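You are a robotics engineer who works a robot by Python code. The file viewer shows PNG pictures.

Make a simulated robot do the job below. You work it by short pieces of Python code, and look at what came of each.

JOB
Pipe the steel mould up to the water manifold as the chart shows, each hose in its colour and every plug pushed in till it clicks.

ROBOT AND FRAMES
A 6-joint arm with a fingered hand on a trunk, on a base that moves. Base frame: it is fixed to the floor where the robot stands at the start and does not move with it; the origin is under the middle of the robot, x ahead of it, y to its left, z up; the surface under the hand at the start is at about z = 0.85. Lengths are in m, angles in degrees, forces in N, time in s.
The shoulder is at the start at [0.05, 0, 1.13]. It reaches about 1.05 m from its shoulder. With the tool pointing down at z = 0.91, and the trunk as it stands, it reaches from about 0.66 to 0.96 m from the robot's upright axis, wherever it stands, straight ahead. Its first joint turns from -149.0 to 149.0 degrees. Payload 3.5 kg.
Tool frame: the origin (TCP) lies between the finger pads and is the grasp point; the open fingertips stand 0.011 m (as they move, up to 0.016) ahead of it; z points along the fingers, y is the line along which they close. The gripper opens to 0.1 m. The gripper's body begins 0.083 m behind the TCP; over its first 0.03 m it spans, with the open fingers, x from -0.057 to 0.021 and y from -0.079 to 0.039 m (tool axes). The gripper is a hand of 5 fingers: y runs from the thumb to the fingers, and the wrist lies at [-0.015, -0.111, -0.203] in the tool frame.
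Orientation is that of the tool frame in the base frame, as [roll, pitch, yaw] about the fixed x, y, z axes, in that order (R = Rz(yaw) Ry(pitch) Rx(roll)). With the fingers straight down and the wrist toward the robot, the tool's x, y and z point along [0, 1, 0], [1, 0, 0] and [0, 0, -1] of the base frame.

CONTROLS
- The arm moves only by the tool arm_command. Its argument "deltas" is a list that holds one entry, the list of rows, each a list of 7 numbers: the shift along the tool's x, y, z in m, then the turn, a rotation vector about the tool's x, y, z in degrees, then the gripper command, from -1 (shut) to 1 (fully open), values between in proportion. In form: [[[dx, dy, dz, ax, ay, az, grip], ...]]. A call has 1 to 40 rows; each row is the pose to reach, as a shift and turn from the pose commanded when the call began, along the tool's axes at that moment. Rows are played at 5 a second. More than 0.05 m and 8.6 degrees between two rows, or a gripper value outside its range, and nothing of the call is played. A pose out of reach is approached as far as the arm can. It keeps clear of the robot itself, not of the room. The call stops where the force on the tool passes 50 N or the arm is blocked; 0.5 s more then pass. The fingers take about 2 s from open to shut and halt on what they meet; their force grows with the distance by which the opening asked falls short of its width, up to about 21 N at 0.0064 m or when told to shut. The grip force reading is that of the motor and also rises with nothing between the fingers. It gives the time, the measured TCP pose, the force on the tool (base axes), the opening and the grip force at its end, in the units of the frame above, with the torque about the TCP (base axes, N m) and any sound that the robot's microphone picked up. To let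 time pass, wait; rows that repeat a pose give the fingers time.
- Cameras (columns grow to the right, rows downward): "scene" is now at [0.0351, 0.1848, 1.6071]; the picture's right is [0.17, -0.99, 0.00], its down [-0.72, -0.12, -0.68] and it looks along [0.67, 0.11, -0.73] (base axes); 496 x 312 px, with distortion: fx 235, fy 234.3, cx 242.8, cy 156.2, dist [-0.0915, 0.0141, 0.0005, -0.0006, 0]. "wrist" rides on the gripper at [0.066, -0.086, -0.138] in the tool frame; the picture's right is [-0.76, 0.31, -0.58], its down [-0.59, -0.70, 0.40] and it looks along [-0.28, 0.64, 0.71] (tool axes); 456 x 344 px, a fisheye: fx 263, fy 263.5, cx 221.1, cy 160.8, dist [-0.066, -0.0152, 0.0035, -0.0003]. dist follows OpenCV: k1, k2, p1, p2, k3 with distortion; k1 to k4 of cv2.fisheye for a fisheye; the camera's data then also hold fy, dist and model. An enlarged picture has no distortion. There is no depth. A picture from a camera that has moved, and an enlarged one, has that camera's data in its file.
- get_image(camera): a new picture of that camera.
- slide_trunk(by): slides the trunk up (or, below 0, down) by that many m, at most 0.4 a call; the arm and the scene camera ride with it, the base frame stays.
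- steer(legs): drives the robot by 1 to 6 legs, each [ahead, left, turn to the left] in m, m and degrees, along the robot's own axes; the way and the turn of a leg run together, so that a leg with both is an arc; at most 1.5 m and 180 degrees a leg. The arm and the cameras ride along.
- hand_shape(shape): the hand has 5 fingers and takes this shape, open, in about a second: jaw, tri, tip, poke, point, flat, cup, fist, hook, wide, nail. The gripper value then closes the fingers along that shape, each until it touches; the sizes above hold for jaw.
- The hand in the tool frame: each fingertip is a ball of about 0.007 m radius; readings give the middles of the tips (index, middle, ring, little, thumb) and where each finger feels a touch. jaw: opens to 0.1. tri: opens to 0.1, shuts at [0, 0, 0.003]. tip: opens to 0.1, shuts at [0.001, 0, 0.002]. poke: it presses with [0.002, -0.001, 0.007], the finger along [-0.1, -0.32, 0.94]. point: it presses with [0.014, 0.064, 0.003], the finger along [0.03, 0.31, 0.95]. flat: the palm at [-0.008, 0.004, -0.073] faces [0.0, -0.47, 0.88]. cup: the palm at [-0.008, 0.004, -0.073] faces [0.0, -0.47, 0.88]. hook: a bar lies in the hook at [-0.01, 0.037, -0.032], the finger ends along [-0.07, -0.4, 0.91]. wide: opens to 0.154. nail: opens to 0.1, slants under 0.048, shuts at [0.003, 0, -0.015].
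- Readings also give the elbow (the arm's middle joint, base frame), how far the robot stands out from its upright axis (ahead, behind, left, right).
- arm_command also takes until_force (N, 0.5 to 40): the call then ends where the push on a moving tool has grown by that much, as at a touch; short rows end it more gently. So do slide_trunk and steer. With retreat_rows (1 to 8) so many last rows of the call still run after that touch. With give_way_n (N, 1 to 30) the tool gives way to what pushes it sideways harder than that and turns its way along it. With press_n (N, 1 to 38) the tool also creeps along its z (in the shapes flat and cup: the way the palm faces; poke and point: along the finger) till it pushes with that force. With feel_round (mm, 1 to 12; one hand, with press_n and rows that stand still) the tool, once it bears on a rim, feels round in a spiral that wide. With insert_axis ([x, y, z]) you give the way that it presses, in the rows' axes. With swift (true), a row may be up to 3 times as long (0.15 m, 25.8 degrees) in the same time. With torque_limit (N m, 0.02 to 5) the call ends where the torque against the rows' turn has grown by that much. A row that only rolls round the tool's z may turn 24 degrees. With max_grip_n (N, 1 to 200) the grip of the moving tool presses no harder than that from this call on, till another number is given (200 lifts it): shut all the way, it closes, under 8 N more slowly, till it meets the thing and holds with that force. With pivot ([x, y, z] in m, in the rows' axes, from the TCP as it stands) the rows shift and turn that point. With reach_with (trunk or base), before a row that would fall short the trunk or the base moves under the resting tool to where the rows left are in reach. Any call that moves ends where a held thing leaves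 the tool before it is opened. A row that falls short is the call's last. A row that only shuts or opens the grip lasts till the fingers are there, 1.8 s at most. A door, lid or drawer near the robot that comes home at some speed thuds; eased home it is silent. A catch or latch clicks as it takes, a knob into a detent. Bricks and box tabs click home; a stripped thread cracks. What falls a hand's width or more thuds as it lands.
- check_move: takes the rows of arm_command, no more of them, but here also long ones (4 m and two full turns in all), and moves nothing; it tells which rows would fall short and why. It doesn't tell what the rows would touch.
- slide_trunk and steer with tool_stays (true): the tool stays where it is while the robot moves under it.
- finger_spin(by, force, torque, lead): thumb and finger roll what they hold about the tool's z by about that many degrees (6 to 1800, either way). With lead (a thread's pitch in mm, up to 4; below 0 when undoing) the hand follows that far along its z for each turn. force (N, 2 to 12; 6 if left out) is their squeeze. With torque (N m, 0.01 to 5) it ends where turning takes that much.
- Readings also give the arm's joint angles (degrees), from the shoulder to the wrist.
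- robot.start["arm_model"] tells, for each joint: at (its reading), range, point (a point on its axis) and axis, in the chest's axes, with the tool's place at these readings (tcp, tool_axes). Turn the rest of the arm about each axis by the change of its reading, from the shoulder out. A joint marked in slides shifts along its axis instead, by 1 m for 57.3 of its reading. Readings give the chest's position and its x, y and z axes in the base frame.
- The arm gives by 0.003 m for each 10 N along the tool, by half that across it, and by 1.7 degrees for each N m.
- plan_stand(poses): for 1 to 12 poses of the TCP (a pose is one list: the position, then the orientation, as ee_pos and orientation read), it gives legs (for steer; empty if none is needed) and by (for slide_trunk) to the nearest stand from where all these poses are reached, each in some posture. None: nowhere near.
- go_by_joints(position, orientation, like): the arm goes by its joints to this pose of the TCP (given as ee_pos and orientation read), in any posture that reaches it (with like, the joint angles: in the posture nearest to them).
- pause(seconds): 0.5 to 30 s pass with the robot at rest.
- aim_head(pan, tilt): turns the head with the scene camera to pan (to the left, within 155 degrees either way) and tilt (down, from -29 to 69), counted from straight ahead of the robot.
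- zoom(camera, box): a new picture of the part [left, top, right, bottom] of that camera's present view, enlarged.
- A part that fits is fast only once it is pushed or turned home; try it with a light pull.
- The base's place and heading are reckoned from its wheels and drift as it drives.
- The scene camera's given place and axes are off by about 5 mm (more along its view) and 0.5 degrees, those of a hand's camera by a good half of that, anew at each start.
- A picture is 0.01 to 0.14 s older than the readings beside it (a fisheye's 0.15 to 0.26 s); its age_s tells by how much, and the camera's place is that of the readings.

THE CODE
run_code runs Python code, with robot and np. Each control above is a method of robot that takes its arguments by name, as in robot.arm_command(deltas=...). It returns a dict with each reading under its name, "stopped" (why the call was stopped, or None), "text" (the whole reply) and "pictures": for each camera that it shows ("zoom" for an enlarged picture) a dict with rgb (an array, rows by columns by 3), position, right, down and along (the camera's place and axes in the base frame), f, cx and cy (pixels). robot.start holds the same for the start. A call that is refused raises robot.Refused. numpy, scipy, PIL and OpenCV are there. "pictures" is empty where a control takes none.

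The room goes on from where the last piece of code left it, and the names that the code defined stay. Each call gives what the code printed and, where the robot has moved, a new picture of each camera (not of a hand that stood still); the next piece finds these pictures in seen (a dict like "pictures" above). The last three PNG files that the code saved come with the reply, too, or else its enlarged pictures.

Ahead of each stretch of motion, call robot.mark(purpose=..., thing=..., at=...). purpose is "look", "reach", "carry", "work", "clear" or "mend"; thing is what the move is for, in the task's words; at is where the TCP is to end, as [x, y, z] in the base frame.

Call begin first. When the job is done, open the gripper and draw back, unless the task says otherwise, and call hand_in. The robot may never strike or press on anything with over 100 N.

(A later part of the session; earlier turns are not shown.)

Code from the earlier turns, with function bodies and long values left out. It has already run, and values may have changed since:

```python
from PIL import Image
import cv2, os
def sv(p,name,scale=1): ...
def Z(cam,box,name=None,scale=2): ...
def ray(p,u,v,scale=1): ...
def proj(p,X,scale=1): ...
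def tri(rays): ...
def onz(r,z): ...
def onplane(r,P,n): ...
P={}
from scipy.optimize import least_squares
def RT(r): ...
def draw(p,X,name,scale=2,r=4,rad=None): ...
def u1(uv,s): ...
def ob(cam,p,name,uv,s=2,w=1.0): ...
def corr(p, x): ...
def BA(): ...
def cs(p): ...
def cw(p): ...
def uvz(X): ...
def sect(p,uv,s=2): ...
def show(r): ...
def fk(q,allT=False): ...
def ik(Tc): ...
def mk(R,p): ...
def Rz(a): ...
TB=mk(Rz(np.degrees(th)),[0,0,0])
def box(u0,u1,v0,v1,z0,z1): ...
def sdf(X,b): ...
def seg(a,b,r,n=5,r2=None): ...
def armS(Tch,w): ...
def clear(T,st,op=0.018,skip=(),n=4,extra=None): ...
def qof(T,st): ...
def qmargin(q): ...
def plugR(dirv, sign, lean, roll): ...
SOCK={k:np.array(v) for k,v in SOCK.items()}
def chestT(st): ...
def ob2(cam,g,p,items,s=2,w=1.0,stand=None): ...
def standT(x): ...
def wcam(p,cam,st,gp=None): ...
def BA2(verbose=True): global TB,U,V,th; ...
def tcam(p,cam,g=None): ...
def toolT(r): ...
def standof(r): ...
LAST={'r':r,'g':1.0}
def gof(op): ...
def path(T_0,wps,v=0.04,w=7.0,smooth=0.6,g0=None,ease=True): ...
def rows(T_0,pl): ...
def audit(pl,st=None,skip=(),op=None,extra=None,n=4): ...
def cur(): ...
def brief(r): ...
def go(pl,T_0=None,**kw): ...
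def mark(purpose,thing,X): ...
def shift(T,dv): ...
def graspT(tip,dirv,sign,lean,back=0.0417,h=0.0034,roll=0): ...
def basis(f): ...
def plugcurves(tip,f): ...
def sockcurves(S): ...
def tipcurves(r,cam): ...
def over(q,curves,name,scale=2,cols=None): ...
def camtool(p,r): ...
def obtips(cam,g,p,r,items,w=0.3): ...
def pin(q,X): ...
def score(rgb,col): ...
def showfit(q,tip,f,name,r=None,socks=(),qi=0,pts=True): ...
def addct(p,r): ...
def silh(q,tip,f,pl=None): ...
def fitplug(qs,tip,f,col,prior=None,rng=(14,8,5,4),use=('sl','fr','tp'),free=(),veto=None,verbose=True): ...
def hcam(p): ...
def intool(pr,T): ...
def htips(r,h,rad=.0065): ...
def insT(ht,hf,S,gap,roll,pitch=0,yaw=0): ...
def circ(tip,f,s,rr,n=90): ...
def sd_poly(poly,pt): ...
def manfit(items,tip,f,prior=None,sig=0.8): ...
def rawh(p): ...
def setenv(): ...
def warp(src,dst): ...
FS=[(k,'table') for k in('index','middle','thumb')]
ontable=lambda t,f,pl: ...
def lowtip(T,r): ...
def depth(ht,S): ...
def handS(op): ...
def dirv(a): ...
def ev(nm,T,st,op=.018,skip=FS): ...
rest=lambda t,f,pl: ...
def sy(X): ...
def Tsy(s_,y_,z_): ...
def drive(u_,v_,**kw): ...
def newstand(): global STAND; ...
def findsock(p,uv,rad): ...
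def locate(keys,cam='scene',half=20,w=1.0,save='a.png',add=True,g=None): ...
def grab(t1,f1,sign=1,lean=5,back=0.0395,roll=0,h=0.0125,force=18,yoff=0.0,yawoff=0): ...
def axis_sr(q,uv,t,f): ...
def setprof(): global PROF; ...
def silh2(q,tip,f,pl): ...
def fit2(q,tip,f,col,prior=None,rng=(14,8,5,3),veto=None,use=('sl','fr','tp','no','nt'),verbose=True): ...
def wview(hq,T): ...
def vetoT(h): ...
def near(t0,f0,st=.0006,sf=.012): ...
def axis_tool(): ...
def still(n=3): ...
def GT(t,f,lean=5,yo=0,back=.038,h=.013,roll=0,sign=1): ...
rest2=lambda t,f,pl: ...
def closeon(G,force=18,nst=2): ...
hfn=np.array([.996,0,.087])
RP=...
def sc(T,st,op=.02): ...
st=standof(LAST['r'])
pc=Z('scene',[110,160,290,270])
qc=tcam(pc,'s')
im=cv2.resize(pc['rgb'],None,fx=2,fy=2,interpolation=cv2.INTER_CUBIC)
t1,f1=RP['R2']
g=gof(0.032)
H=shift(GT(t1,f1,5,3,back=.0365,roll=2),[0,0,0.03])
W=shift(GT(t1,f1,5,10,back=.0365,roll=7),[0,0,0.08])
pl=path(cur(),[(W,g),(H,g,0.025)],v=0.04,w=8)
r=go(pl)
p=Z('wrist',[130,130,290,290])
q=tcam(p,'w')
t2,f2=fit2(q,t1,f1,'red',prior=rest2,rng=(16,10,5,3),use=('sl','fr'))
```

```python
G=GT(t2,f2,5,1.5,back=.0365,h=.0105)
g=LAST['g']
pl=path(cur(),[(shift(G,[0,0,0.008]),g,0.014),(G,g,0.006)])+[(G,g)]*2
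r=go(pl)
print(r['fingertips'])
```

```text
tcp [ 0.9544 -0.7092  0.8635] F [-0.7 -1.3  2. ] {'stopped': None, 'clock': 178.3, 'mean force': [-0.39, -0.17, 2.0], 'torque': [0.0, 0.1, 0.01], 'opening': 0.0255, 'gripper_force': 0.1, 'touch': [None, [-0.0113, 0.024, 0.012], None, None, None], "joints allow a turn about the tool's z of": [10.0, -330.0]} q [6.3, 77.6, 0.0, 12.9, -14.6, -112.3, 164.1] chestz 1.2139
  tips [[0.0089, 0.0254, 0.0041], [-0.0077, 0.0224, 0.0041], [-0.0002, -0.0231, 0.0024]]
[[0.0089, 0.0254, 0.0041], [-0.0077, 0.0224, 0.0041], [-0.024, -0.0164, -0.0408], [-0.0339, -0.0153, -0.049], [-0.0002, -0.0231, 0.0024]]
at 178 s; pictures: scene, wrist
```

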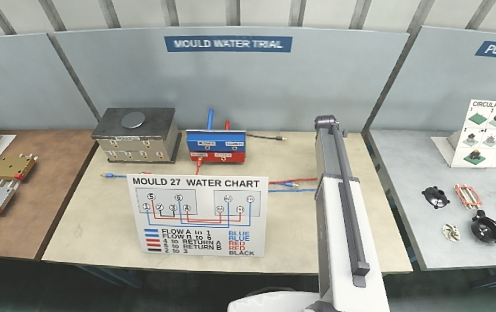

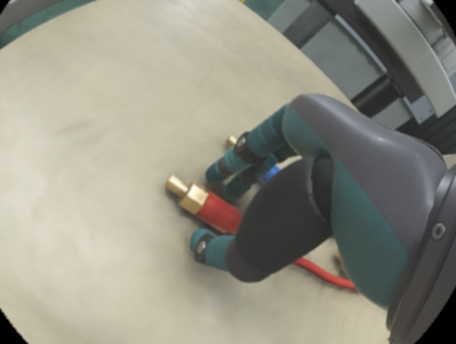

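```python
def wedge(r):
    o=[]
    for i in(0,1,4):
        tc=r.get('touch',[None]*5)[i];tp=np.array(r['fingertips'][i])
        o.append(None if tc is None else ((np.array(tc)-tp)*1e3).round(1).tolist())
    print('  touch-tip mm',o)
T=LAST['cmd']
r=go([(T,-1.0)]*4,T_0=T,max_grip_n=14);wedge(r)
def inhand(col,ht,hf,name='a.png',show=True,box=[160,150,250,240],veto=True,use=('sl','fr','tp','no','nt'),prior=None,rng=(14,8,5,3)):
    p=Z('wrist',box);h=hcam(p)
    t_,f_=fit2(h,ht,hf,col,veto=vetoT(h) if veto else None,prior=prior,use=use,rng=rng)
    if show: showfit(h,t_,f_,name)
    return t_,f_,h
ht,hf,h=inhand('red',np.array([.0365,-.001,.0062]),hfn)
```

```text
tcp [ 0.9552 -0.7088  0.8631] F [-1.1  0.3  4.8] {'stopped': None, 'clock': 180.7, 'mean force': [-0.93, -0.51, 3.31], 'torque': [0.06, 0.09, 0.03], 'opening': 0.016, 'gripper_force': 7.7, 'touch': [None, [-0.0122, 0.0114, 0.011], None, None, [-0.0012, -0.0132, 0.0031]], "joints allow a turn about the tool's z of": [10.0, -330.0]} q [6.3, 77.6, 0.0, 12.9, -14.6, -112.4, 164.0] chestz 1.2139
  tips [[0.0085, 0.0146, 0.0033], [-0.0088, 0.0118, 0.0046], [0.0005, -0.0203, 0.0034]]
  touch-tip mm [None, [-3.4, -0.4, 6.4], [-1.7, 7.1, -0.3]]
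edges 74 rms 1.21 prior [] tip [ 0.0373 -0.0023  0.0059] dir [0.9961 0.0132 0.0876] ctr [-0.0006 -0.0028  0.0026]
at 181 s; pictures: scene, wrist, a.png
```

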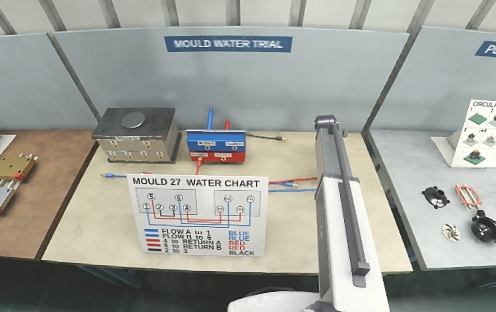

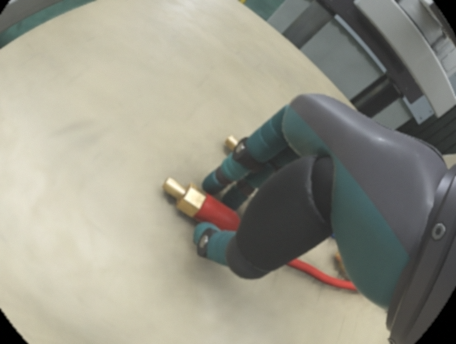

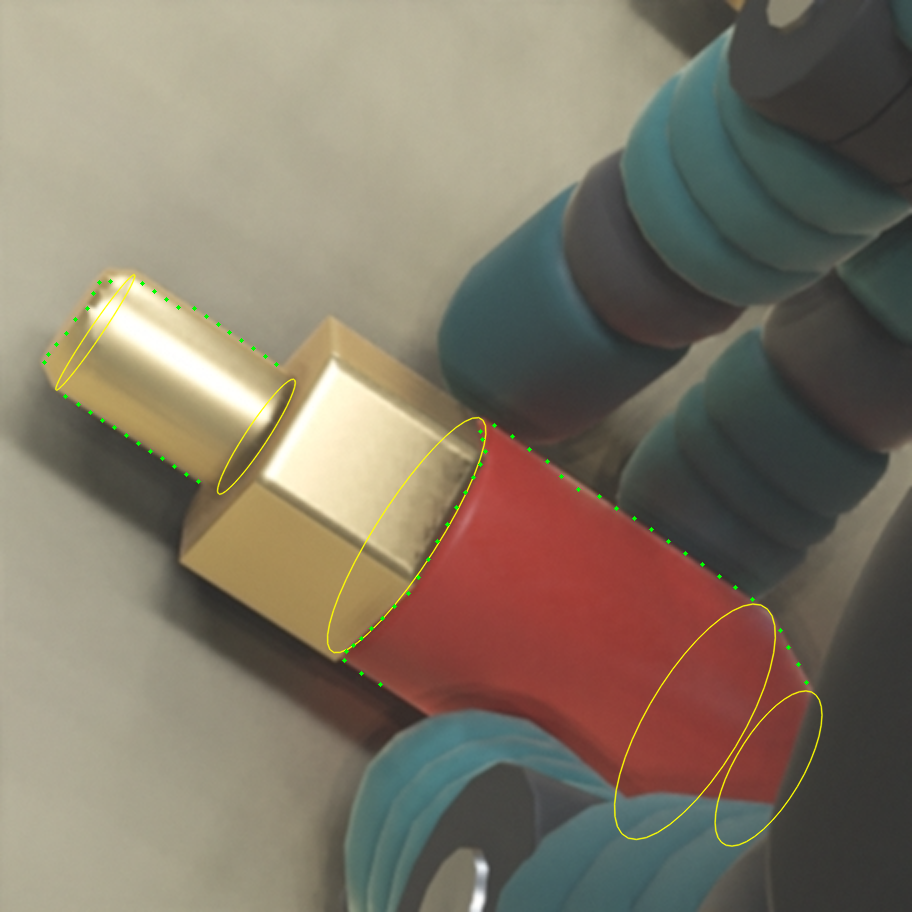

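```python
mark('carry','red hose plug to RETURN B',[0.985,-0.266,0.897])
T=LAST['cmd']
pl=[(shift(T,[0,0,z_]),-1.0) for z_ in (0.001,0.002,0.004,0.008,0.013,0.016)]
r=go(pl,T_0=T);wedge(r)
ht,hf,h=inhand('red',ht,hf)
```

```text
tcp [ 0.9558 -0.7098  0.8782] F [-0.   1.   0.1] {'stopped': None, 'clock': 182.3, 'torque': [0.02, 0.01, 0.02], 'opening': 0.013, 'gripper_force': 13.6, 'touch': [[0.0082, 0.0074, 0.0024], [-0.0103, 0.0056, 0.0033], None, None, [-0.0003, -0.0112, 0.0018]], "joints allow a turn about the tool's z of": [10.0, -330.0]} q [6.3, 78.8, 0.0, 12.7, -14.7, -113.3, 163.7] chestz 1.2138
  tips [[0.0084, 0.0111, 0.0028], [-0.0098, 0.0109, 0.0032], [0.0003, -0.0165, 0.002]]
  touch-tip mm [[-0.2, -3.7, -0.4], [-0.5, -5.3, 0.1], [-0.6, 5.3, -0.2]]
edges 74 rms 1.1 prior [] tip [ 0.0371 -0.0016  0.006 ] dir [0.9944 0.0293 0.1017] ctr [-0.0007 -0.0028  0.0021]
at 182 s; pictures: scene, wrist, a.png
```

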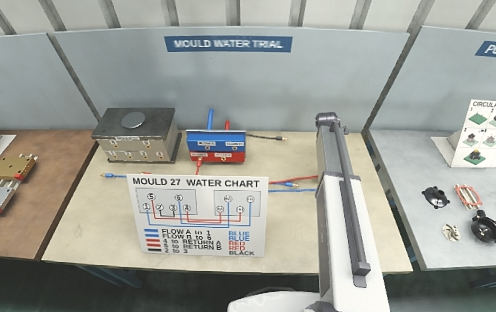

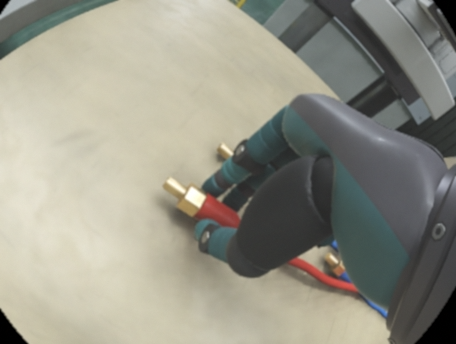

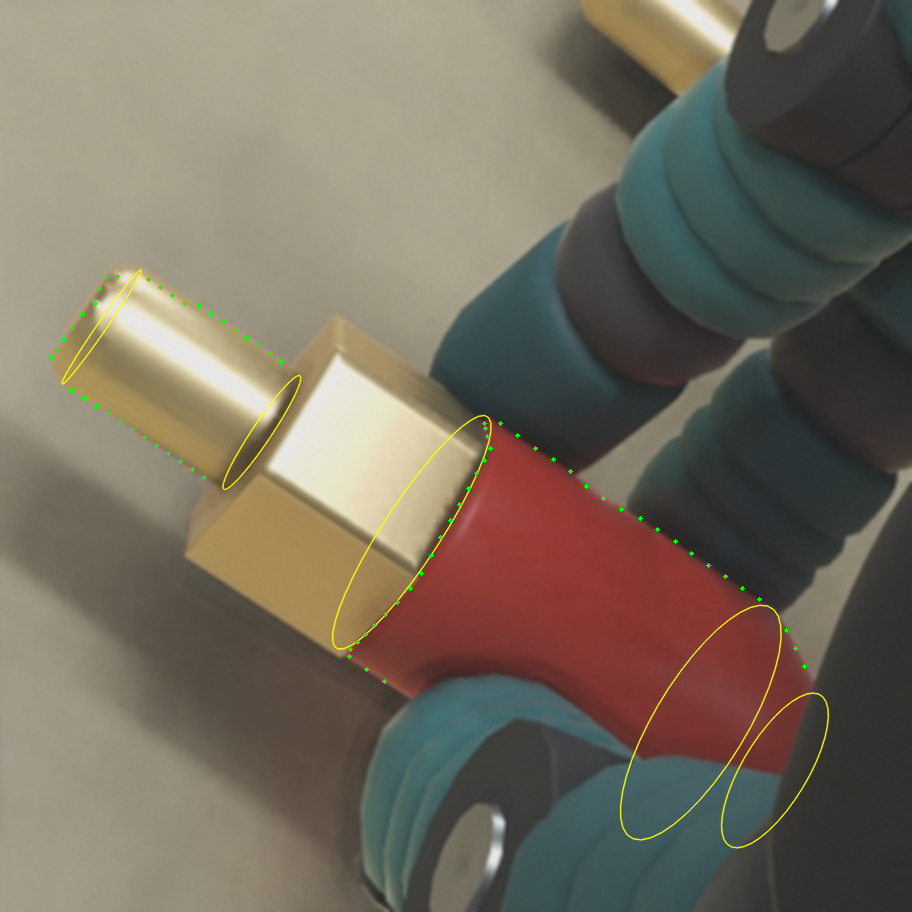

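```python
def PT(c,d,roll,lean=5): return mk(plugR(dirv(d),1,lean,roll),c)
T=cur()
A1=PT([0.965,-0.68,0.915],-70,8);A2=PT([0.975,-0.60,0.945],-40,18);A3=PT([0.972,-0.50,0.95],-15,35);A4=PT([0.96,-0.38,0.935],-3,62)
IV=shift(insT(ht,hf,SOCK['RB'],0.03,84),[0,-0.004,0.006])
pl=path(T,[(A1,-1.0,0.02),(A2,-1.0),(A3,-1.0),(A4,-1.0),(IV,-1.0)],v=0.03,w=6)
audit(pl,skip=FS,n=5)
for g_ in (0.03,0,-0.018): ev(str(g_),insT(ht,hf,SOCK['RB'],g_,84),st);print(clear(insT(ht,hf,SOCK['RB'],g_,84),st,n=7))
pl1=path(T,[(A1,-1.0,0.02),(A2,-1.0),(A3,-1.0)],v=0.03,w=6)
```

```text
24 rows; clear [(0.012, 23, ('boom', 'chart')), (0.0191, 23, ('ring', 'table')), (0.0227, 23, ('little', 'table')), (0.0245, 23, ('palm', 'table')), (0.0429, 23, ('cam', 'man'))]
 qmin [ -13.   71.    0.    4.  -18. -113.   83.] qmax [  6.  86.   0.  12.  51. -65. 163.] maxstep [1. 3. 0. 1. 7. 3. 4.]
    0.03 [-13.  70.   5.  51. -64.  83.] m 25.0 [(0.0093, 'boom', 'chart'), (0.0131, 'ring', 'table')]
[(0.0061, 'middle', 'table'), (0.0093, 'boom', 'chart'), (0.0099, 'index', 'table'), (0.0131, 'ring', 'table'), (0.0167, 'little', 'table'), (0.0185, 'palm', 'table'), (0.0389, 'cam', 'man')]
    0 [-13.  71.   7.  51. -65.  84.] m 33.0 [(0.0123, 'boom', 'chart'), (0.0131, 'ring', 'table')]
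[(0.0061, 'middle', 'table'), (0.0099, 'index', 'table'), (0.0123, 'boom', 'chart'), (0.0131, 'ring', 'table'), (0.0167, 'little', 'table'), (0.0185, 'palm', 'table'), (0.0215, 'index', 'man')]
    -0.018 [-13.  72.   8.  51. -66.  84.] m 33.8 [(0.0036, 'index', 'man'), (0.0102, 'palm', 'man')]
[(0.0036, 'index', 'man'), (0.0061, 'middle', 'table'), (0.0099, 'index', 'table'), (0.0102, 'palm', 'man'), (0.0111, 'thumb', 'man'), (0.0131, 'ring', 'table'), (0.0145, 'boom', 'chart')]
at 182 s; pictures: none, as the robot has not moved
```

```python
r=go(pl1);wedge(r)
ht1,hf1,h=inhand('red',ht,hf)
```

```text
tcp [ 0.9717 -0.4981  0.9492] F [-0.7 -0.4 -0.2] {'stopped': None, 'clock': 185.7, 'torque': [0.01, -0.05, -0.03], 'opening': 0.0125, 'gripper_force': 14.5, 'touch': [[0.0081, 0.0058, 0.0031], [-0.0096, 0.0072, 0.003], None, None, [-0.0001, -0.0111, 0.0021]], "joints allow a turn about the tool's z of": [70.0, -30.0]} q [-7.0, 86.1, 0.0, 4.0, -3.2, -83.0, 111.4] chestz 1.2138
  tips [[0.0084, 0.0111, 0.0028], [-0.0098, 0.0109, 0.0032], [-0.0008, -0.0159, 0.0013]]
  touch-tip mm [[-0.3, -5.3, 0.3], [0.2, -3.7, -0.2], [0.7, 4.8, 0.8]]
edges 73 rms 0.72 prior [] tip [ 0.0371 -0.0039  0.0038] dir [ 0.9983 -0.0219  0.0532] ctr [-0.0009 -0.003   0.0018]
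at 186 s; pictures: scene, wrist, a.png
```

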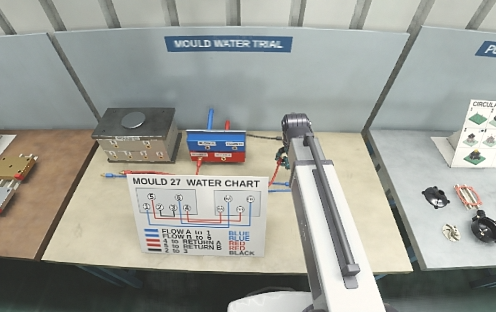

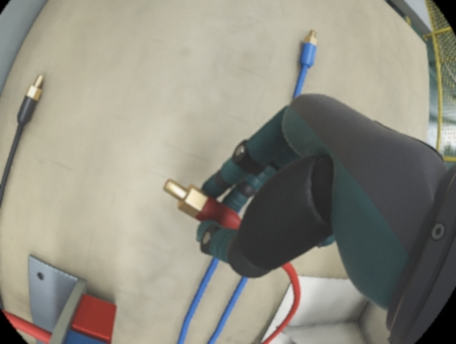

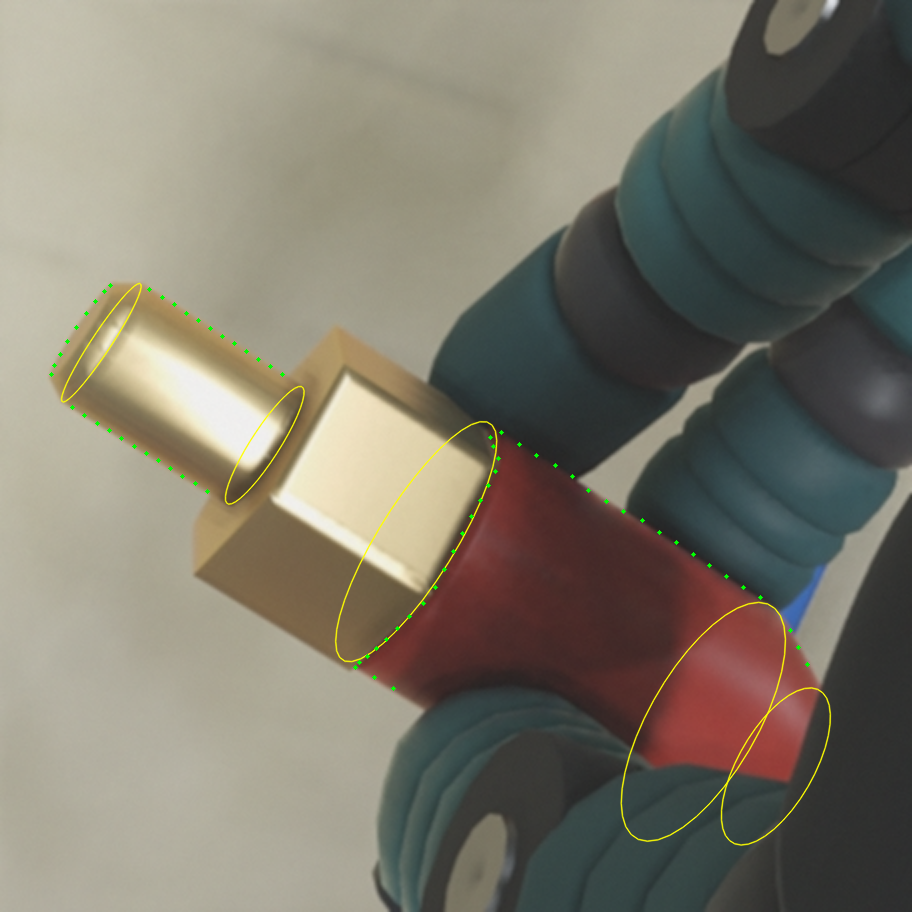

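```python
ht,hf=ht1,hf1
IV=shift(insT(ht,hf,SOCK['RB'],0.032,84),[0,-0.004,0.008])
pl=path(cur(),[(A4,-1.0),(IV,-1.0,0.025)],v=0.03,w=6)
audit(pl,skip=FS,n=5)
r=go(pl);wedge(r)
ht1,hf1,h=inhand('red',ht,hf)
```

```text
12 rows; clear [(0.0141, 11, ('boom', 'chart')), (0.0228, 11, ('ring', 'table')), (0.0272, 11, ('little', 'table')), (0.028, 11, ('palm', 'table')), (0.038, 11, ('cam', 'man'))]
 qmin [-13.  72.   0.   4.  -2. -83.  85.] qmax [ -7.  86.   0.   6.  50. -70. 111.] maxstep [1. 2. 0. 0. 6. 2. 3.]
tcp [ 0.9507 -0.2719  0.901 ] F [ 0.6 -0.3  0.4] {'stopped': None, 'clock': 188.5, 'torque': [0.0, 0.02, 0.08], 'opening': 0.0158, 'gripper_force': 14.6, 'touch': [[0.0092, 0.0075, 0.0032], [-0.0094, 0.0073, 0.0032], None, None, [0.0005, -0.0113, 0.0017]], "joints allow a turn about the tool's z of": [100.0, -220.0]} q [-12.5, 71.7, 0.0, 5.6, 49.9, -69.8, 84.9] chestz 1.2145
  tips [[0.0096, 0.0115, 0.003], [-0.0098, 0.0109, 0.0032], [0.0, -0.0162, 0.0015]]
  touch-tip mm [[-0.4, -4.0, 0.2], [0.4, -3.6, 0.0], [0.5, 4.9, 0.2]]
edges 66 rms 0.71 prior [] tip [ 0.0374 -0.0026  0.0067] dir [0.9891 0.0125 0.147 ] ctr [-0.0002 -0.0031  0.0011]
at 189 s; pictures: scene, wrist, a.png
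```

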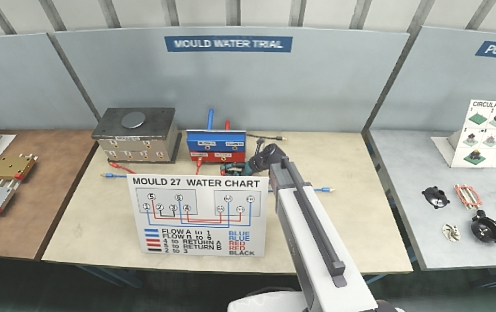

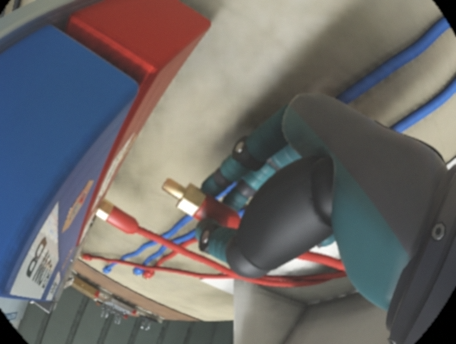

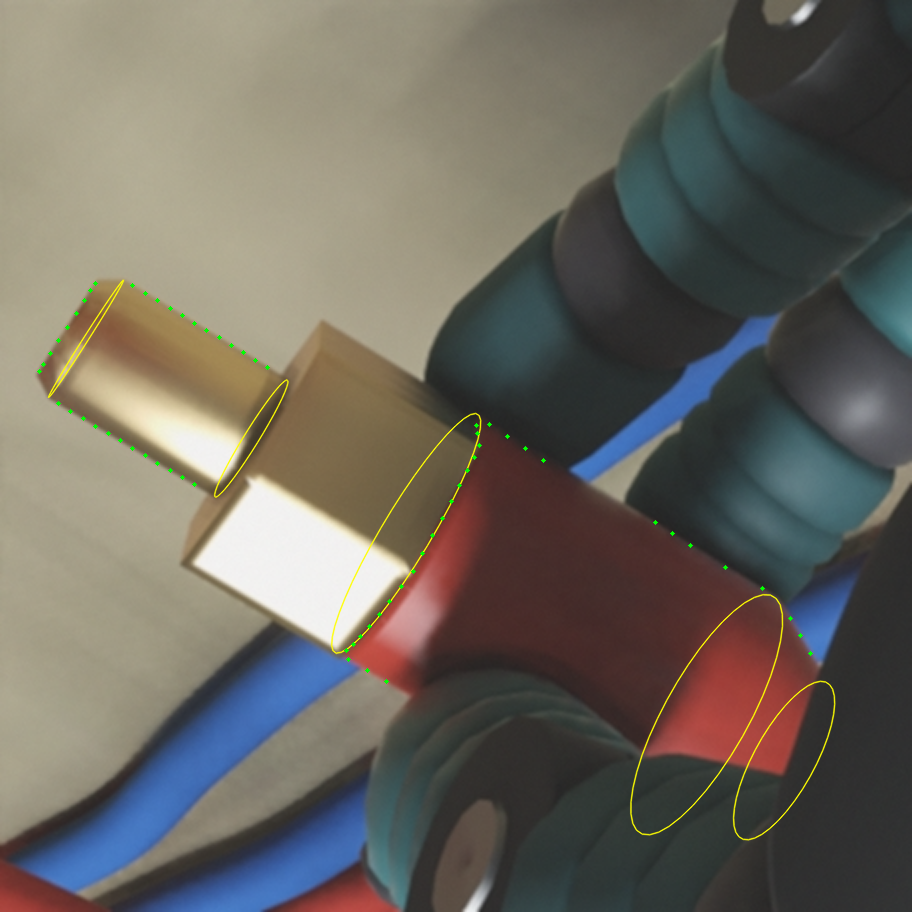

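```python
ht,hf=ht1,hf1;T=cur()
tipW=T[:3,:3]@ht+T[:3,3];fW=T[:3,:3]@hf;print('tip',tipW,'dir',fW)
ps=Z('scene',[205,150,241,174]);qs=tcam(ps,'s',g_)
over(qs,plugcurves(tipW,fW)+sockcurves(SOCK['RB']),'a.png')
pw=Z('wrist',[85,125,205,245]);qw=tcam(pw,'w')
over(qw,plugcurves(tipW,fW)+sockcurves(SOCK['RB'])+sockcurves(SOCK['RA']),'b.png')
Image.fromarray(cv2.resize(ps['rgb'],None,fx=2,fy=2,interpolation=cv2.INTER_CUBIC)).save('c.png')
```

```text
tip [ 0.9885 -0.2672  0.9022] dir [ 0.9951  0.0871 -0.047 ]
at 189 s; pictures: a.png, b.png, c.png
```

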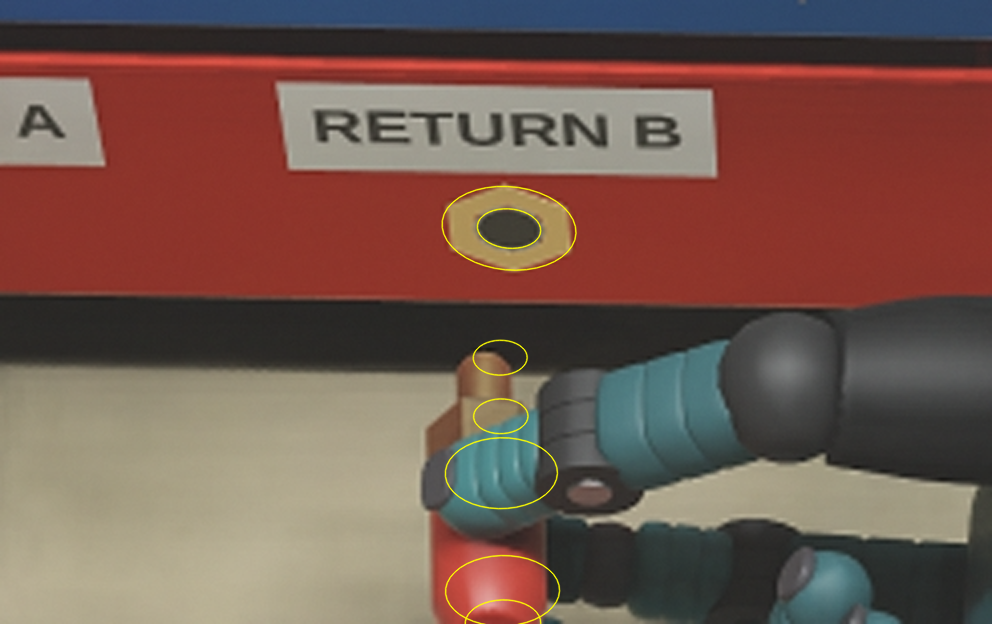

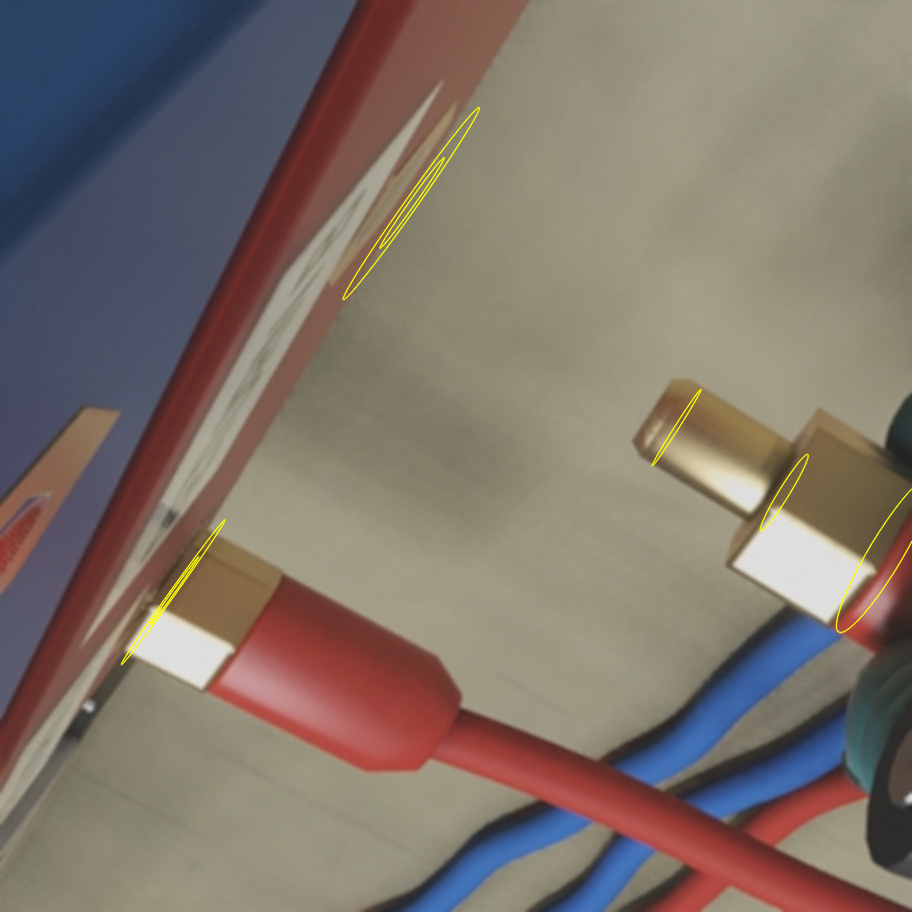

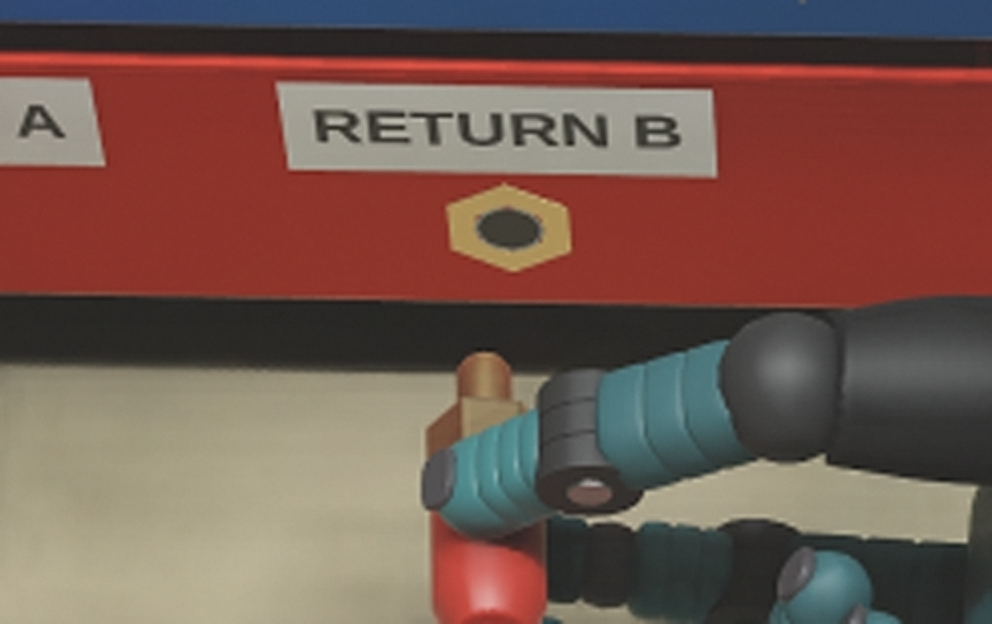

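```python
def solve_off(qs,tipW,dpx,qw=None,S=None,sock_px=None,sig=(.003,.003,.002)):
    """offset d of the real hand from the reported one (table frame); dpx: seen minus predicted nose pixel in scene zoom (scale 2)"""
    def f(d):
        o=list(d/np.array(sig))
        if qs is not None: o+=list(((pin(qs,tipW+d)[0]-pin(qs,tipW)[0])*2-dpx)/2.0)
        if qw is not None: o+=list((pin(qw,S-d)[0]*2+.5-sock_px)/4.0)
        return np.array(o)
    s=least_squares(f,np.zeros(3),x_scale=.001);print('offset',s.x,'res',s.fun.round(1));return s.x
d=solve_off(qs,tipW,np.array([-16,12.5]),qw,SOCK['RB'],np.array([393.5,194.5]))
S=SOCK['RB']-d
for g_1 in (0.006,-0.018):
    I=insT(ht,hf,S,g_1,85);print(I[:3,3],qof(I,st).round(0),clear(shift(I,d),st,n=6))
```

```text
offset [-0.0014  0.0024 -0.0019] res [-0.5  0.8 -0.9  0.5  0.6  0.9 -0.3]
[ 0.9767 -0.2697  0.8942] [-13.  71.   0.   6.  52. -64.  85.] [(0.0052, 'middle', 'table'), (0.0087, 'index', 'table'), (0.0107, 'boom', 'chart'), (0.0118, 'ring', 'table'), (0.0155, 'little', 'table'), (0.017, 'palm', 'table')]
[ 1.0007 -0.2697  0.8942] [-12.  72.   0.   7.  52. -64.  86.] [(0.0047, 'index', 'man'), (0.0052, 'middle', 'table'), (0.0087, 'index', 'table'), (0.0118, 'ring', 'table'), (0.012, 'thumb', 'man'), (0.013, 'boom', 'chart')]
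at 189 s; pictures: none, as the robot has not moved
```

```python
I=insT(ht,hf,S,0.005,85)
pl=path(cur(),[(shift(I,[-0.006,0,0.002]),-1.0,0.012),(I,-1.0,0.006)],w=4)
audit(pl,skip=FS,n=3)
r=go(pl);wedge(r)
ht1,hf1,h=inhand('red',ht,hf,name='c.png')
T=cur();tipW=T[:3,:3]@ht1+T[:3,3];fW=T[:3,:3]@hf1;print('tip',tipW+d,'dir',fW,'sock',SOCK['RB'])
ps=Z('scene',[205,148,241,172]);qs=tcam(ps,'s',g_)
over(qs,plugcurves(tipW+d,fW)+sockcurves(SOCK['RB']),'a.png')
```

```text
5 rows; clear [(0.0123, 2, ('boom', 'chart')), (0.0137, 4, ('ring', 'table')), (0.0174, 4, ('little', 'table'))]
 qmin [-13.  71.   0.   6.  50. -69.  85.] qmax [-13.  72.   0.   6.  52. -64.  85.] maxstep [0. 0. 0. 0. 1. 3. 0.]
tcp [ 0.9772 -0.2696  0.8935] F [-0.1 -0.5  0.7] {'stopped': None, 'clock': 189.8, 'torque': [-0.05, 0.0, 0.05], 'opening': 0.0143, 'gripper_force': 14.0, 'touch': [[0.0091, 0.0071, 0.0028], [-0.0091, 0.0071, 0.0022], None, None, [-0.001, -0.011, 0.0016]], "joints allow a turn about the tool's z of": [110.0, -230.0]} q [-12.8, 70.7, 0.0, 6.0, 51.9, -63.7, 85.0] chestz 1.2146
  tips [[0.0096, 0.0115, 0.003], [-0.0088, 0.0106, 0.0029], [0.0, -0.0162, 0.0015]]
  touch-tip mm [[-0.5, -4.4, -0.2], [-0.3, -3.5, -0.7], [-1.0, 5.2, 0.1]]
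edges 65 rms 0.52 prior [] tip [ 0.0376 -0.0026  0.0067] dir [0.9884 0.0144 0.1513] ctr [ 0.     -0.0031  0.001 ]
tip [ 1.014  -0.2657  0.8946] dir [1.     0.008  0.0001] sock [ 1.0193 -0.2658  0.8953]
at 190 s; pictures: scene, wrist, c.png, a.png
```

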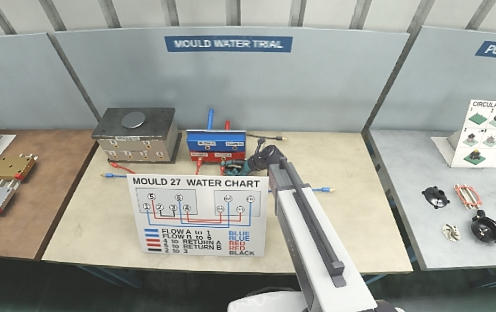

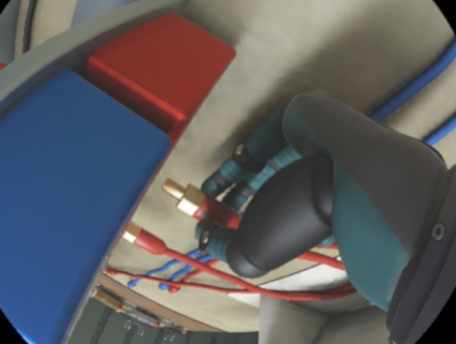

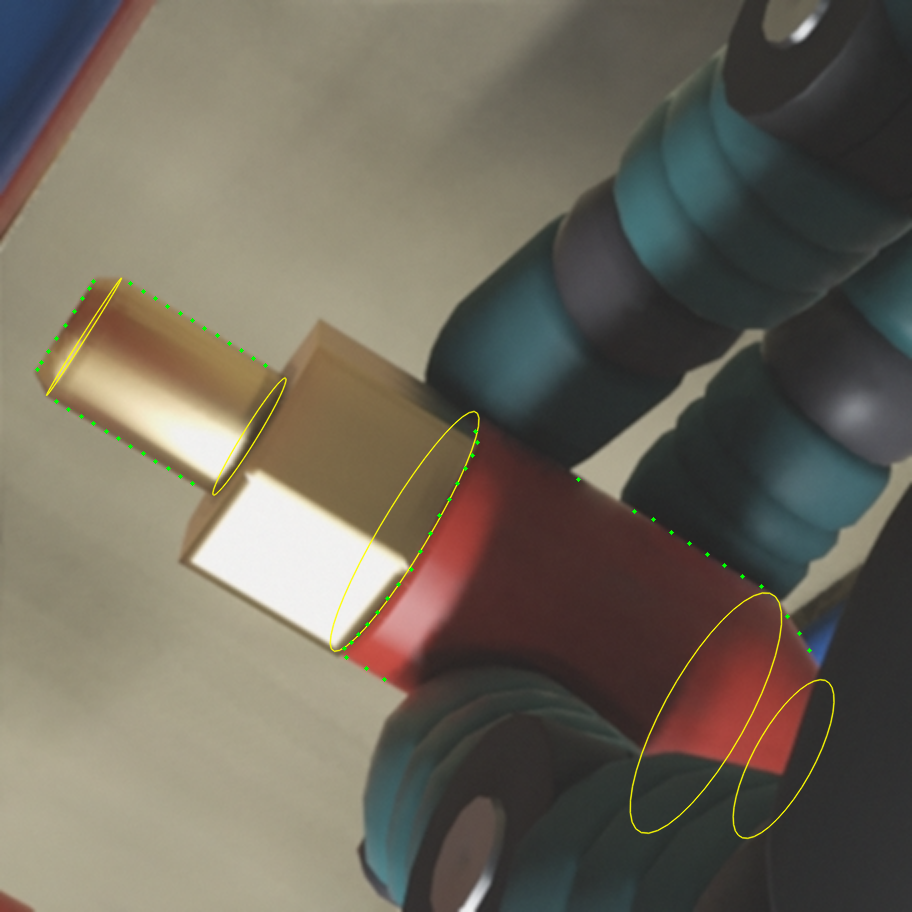

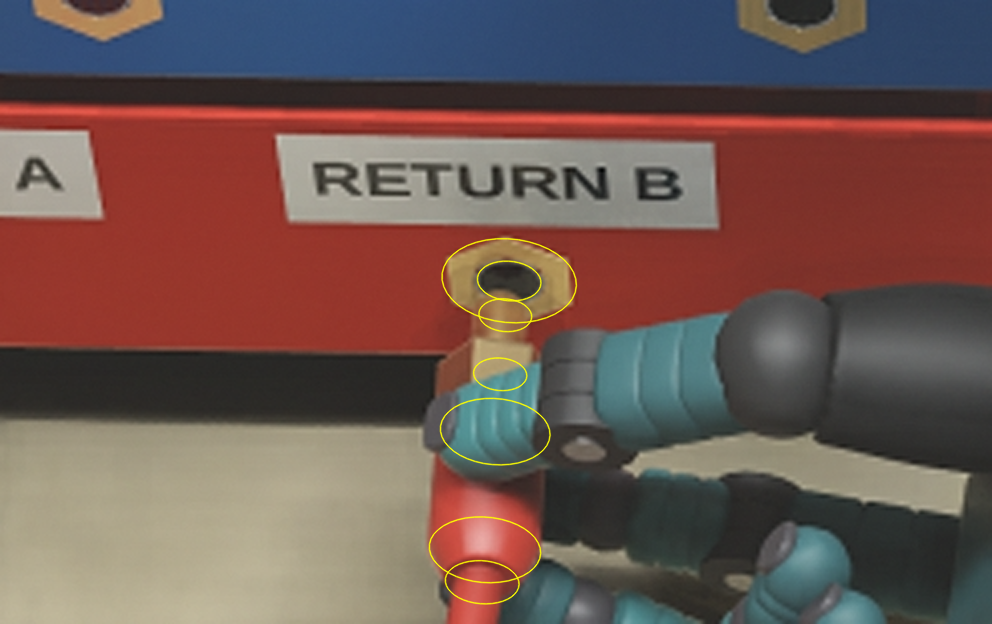

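```python
ht,hf=ht1,hf1
mark('work','red hose plug into RETURN B',[0.997,-0.27,0.894])
T=cur();T1=shift(T,[0,-0.0006,0.0001])
pl=[(shift(T1,[0.002*k,0,0]),-1.0) for k in range(1,7)]
r=go(pl,until_force=5);wedge(r)
print(depth(ht,S))
```

```text
tcp [ 0.9868 -0.2716  0.8934] F [-1.8  0.3  0.8] {'stopped': "stopped in row 6: the force on the tool changed by as much as was asked; the commanded pose now lies on the row's line, as far along as the tool got", 'clock': 191.8, 'torque': [-0.06, 0.07, 0.04], 'opening': 0.0131, 'gripper_force': 13.8, 'touch': [[0.0078, 0.0071, 0.003], [-0.0089, 0.0066, 0.0024], None, None, [-0.0009, -0.0107, 0.0034]], "joints allow a turn about the tool's z of": [110.0, -230.0], 'stopped in row 6': "the force on the tool changed by as much as was asked; the commanded pose now lies on the row's line, as far along as the tool got"} q [-12.5, 71.0, 0.0, 6.5, 51.6, -64.0, 85.2] chestz 1.2145
  tips [[0.0081, 0.0108, 0.0024], [-0.0088, 0.0106, 0.0029], [-0.002, -0.0154, 0.0023]]
  touch-tip mm [[-0.3, -3.7, 0.6], [-0.1, -4.0, -0.5], [1.1, 4.7, 1.1]]
[ 0.0043 -0.0017 -0.0008]
at 192 s; pictures: scene, wrist
```

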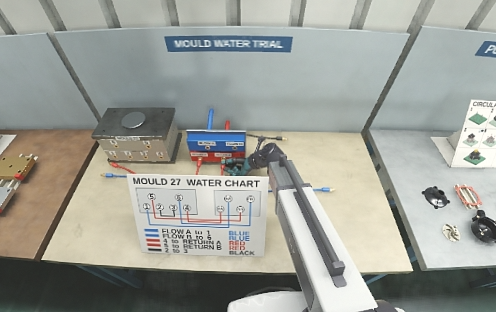

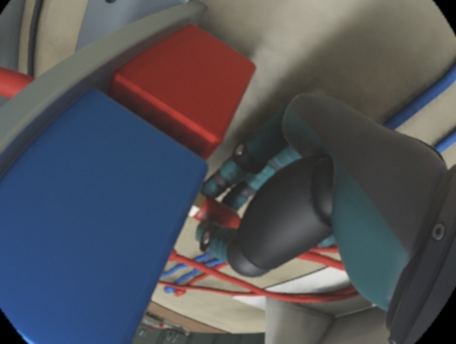

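```python
T=cur();tipW=T[:3,:3]@ht+T[:3,3];fW=T[:3,:3]@hf
ps=Z('scene',[211,150,235,166]);qs=tcam(ps,'s',g_)
over(qs,plugcurves(tipW+d,fW)+sockcurves(SOCK['RB']),'a.png')
Image.fromarray(cv2.resize(ps['rgb'],None,fx=2,fy=2,interpolation=cv2.INTER_CUBIC)).save('b.png')
ht1,hf1,h=inhand('red',ht,hf,name='c.png',use=('sl','fr','tp'))
```

```text
edges 35 rms 0.9 prior [] tip [ 0.0363 -0.0023  0.0081] dir [ 0.9901 -0.0016  0.1401] ctr [-0.0013 -0.0023  0.0028]
at 192 s; pictures: a.png, b.png, c.png
```

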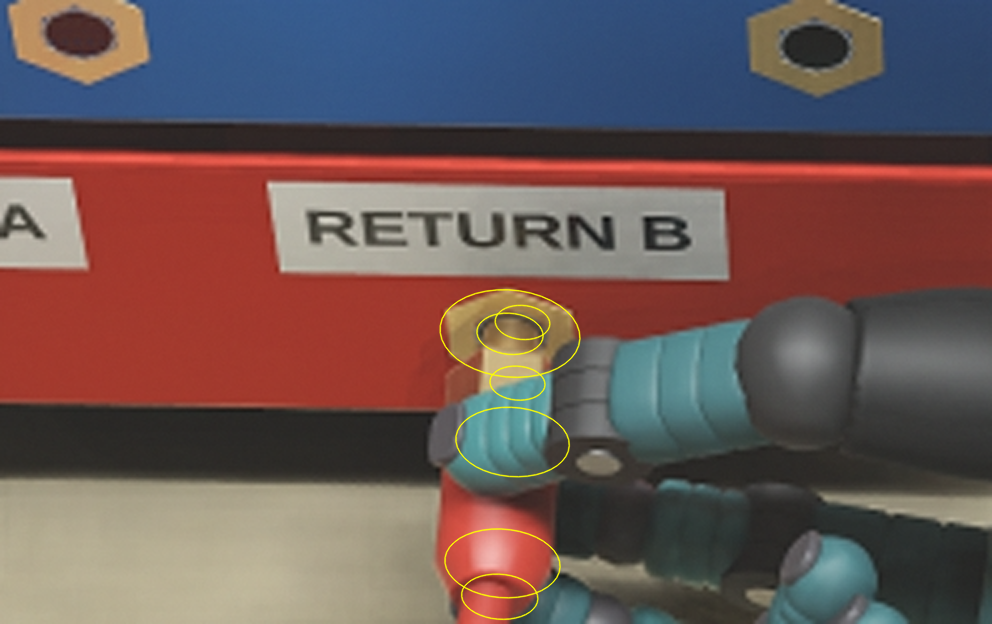

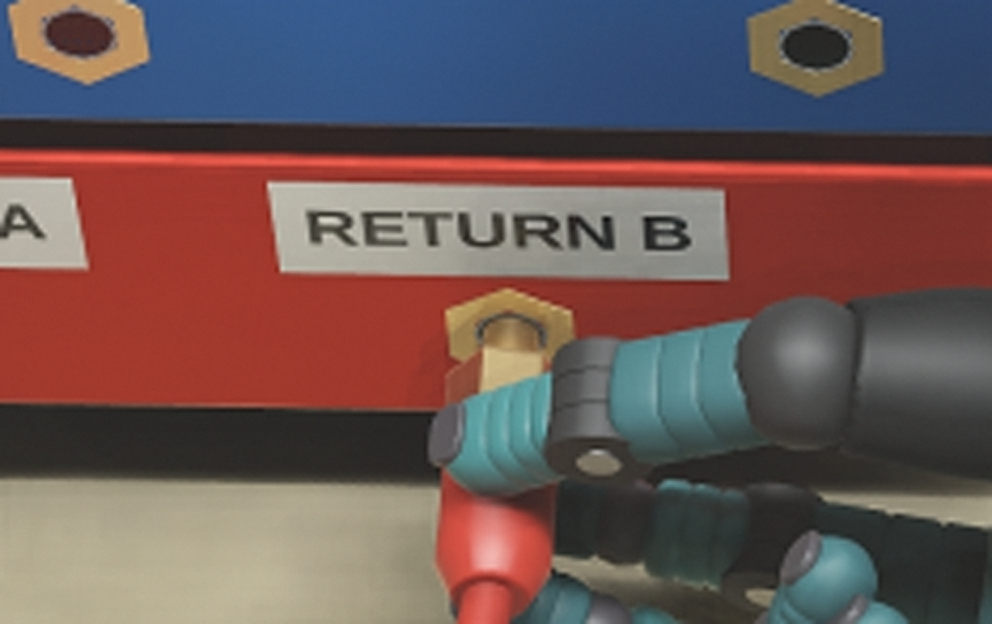

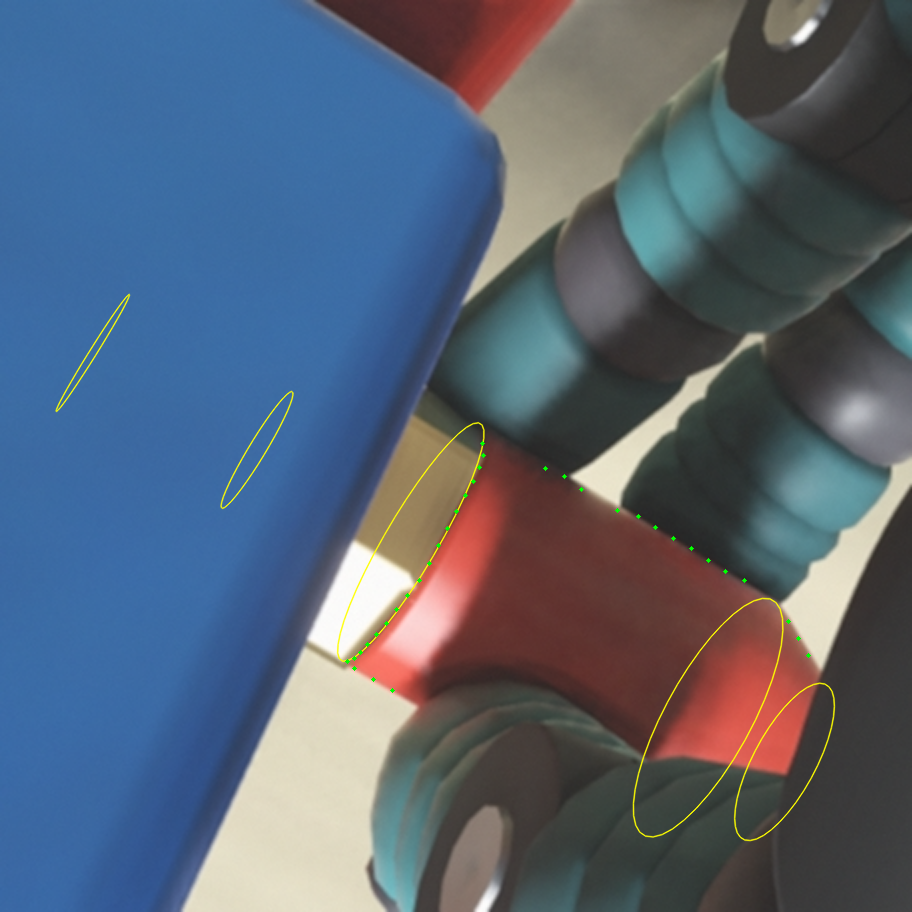

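```python
def push(T,dv=(0,0,0),xs=(.003,.006,.009,.012,.014,.016,.018,.020,.021),uf=26,T_0=None):
    pl=[(shift(T,np.array([x,0,0])+np.array(dv)*min(1,(i+1)/2)),-1.0) for i,x in enumerate(xs)]
    r=go(pl,T_0=T_0 if T_0 is not None else T,until_force=uf,max_grip_n=200);wedge(r);print('HEARD',r.get('heard'));return r
r=push(cur(),(0,0.0015,0))
print(depth(ht,S))
```

```text
tcp [ 1.0023 -0.2707  0.8908] F [-19.9  -2.5   0.2] {'stopped': None, 'clock': 193.9, 'torque': [-0.07, 0.21, 0.02], 'opening': 0.0091, 'gripper_force': 21.1, 'touch': [[0.0094, 0.0063, 0.0018], [-0.0081, 0.0071, 0.0045], None, None, [-0.006, -0.0115, 0.0017]], "joints allow a turn about the tool's z of": [100.0, -230.0], 'heard': 'snap'} q [-12.3, 71.4, 0.0, 7.6, 51.3, -65.1, 85.6] chestz 1.2146
  tips [[0.0089, 0.0108, 0.0028], [-0.0072, 0.0103, 0.0044], [-0.0061, -0.0161, 0.0021]]
  touch-tip mm [[0.5, -4.5, -1.0], [-0.9, -3.2, 0.1], [0.1, 4.6, -0.4]]
HEARD snap
[ 0.0198 -0.0007 -0.0037]
at 194 s; pictures: scene, wrist
```

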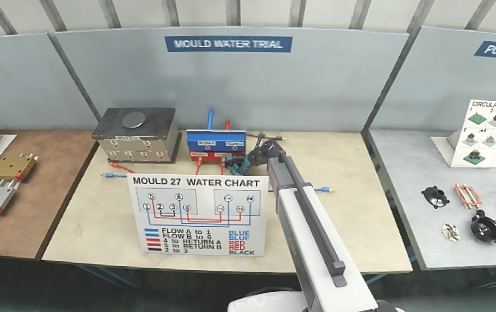

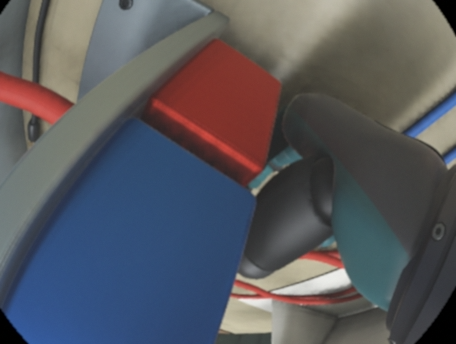

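```python
def pulltest(thing,xs=(0.005,0.009,0.012,0.014,0.016,0.016,0.016)):
    T=LAST['cmd'];mark('work','light pull on '+thing,T[:3,3]-[xs[-1],0,0])
    r=go([(shift(T,[-x,0,0]),-1.0) for x in xs],T_0=T);print('PULL',(TB[:3,:3].T@np.array(r['mean force'])).round(1));return r
r=pulltest('red plug in RETURN B')
pS=Z('scene',[95,145,345,205],'a.png')
```

```text
tcp [ 0.9975 -0.271   0.8926] F [11.7 -2.9  0.5] {'stopped': None, 'clock': 195.4, 'mean force': [11.12, -2.22, -0.02], 'torque': [-0.04, 0.03, -0.02], 'opening': 0.0084, 'gripper_force': 21.1, 'touch': [[0.0106, 0.0072, 0.0039], [-0.0057, 0.0057, 0.0044], None, None, [-0.002, -0.0113, 0.0016]], "joints allow a turn about the tool's z of": [110.0, -230.0]} q [-12.5, 71.2, 0.0, 6.9, 51.7, -63.8, 85.4] chestz 1.2137
  tips [[0.0108, 0.0107, 0.003], [-0.0063, 0.0112, 0.0042], [-0.0024, -0.0161, 0.0027]]
PULL [11.  -2.8 -0. ]
at 195 s; pictures: scene, wrist, a.png
```

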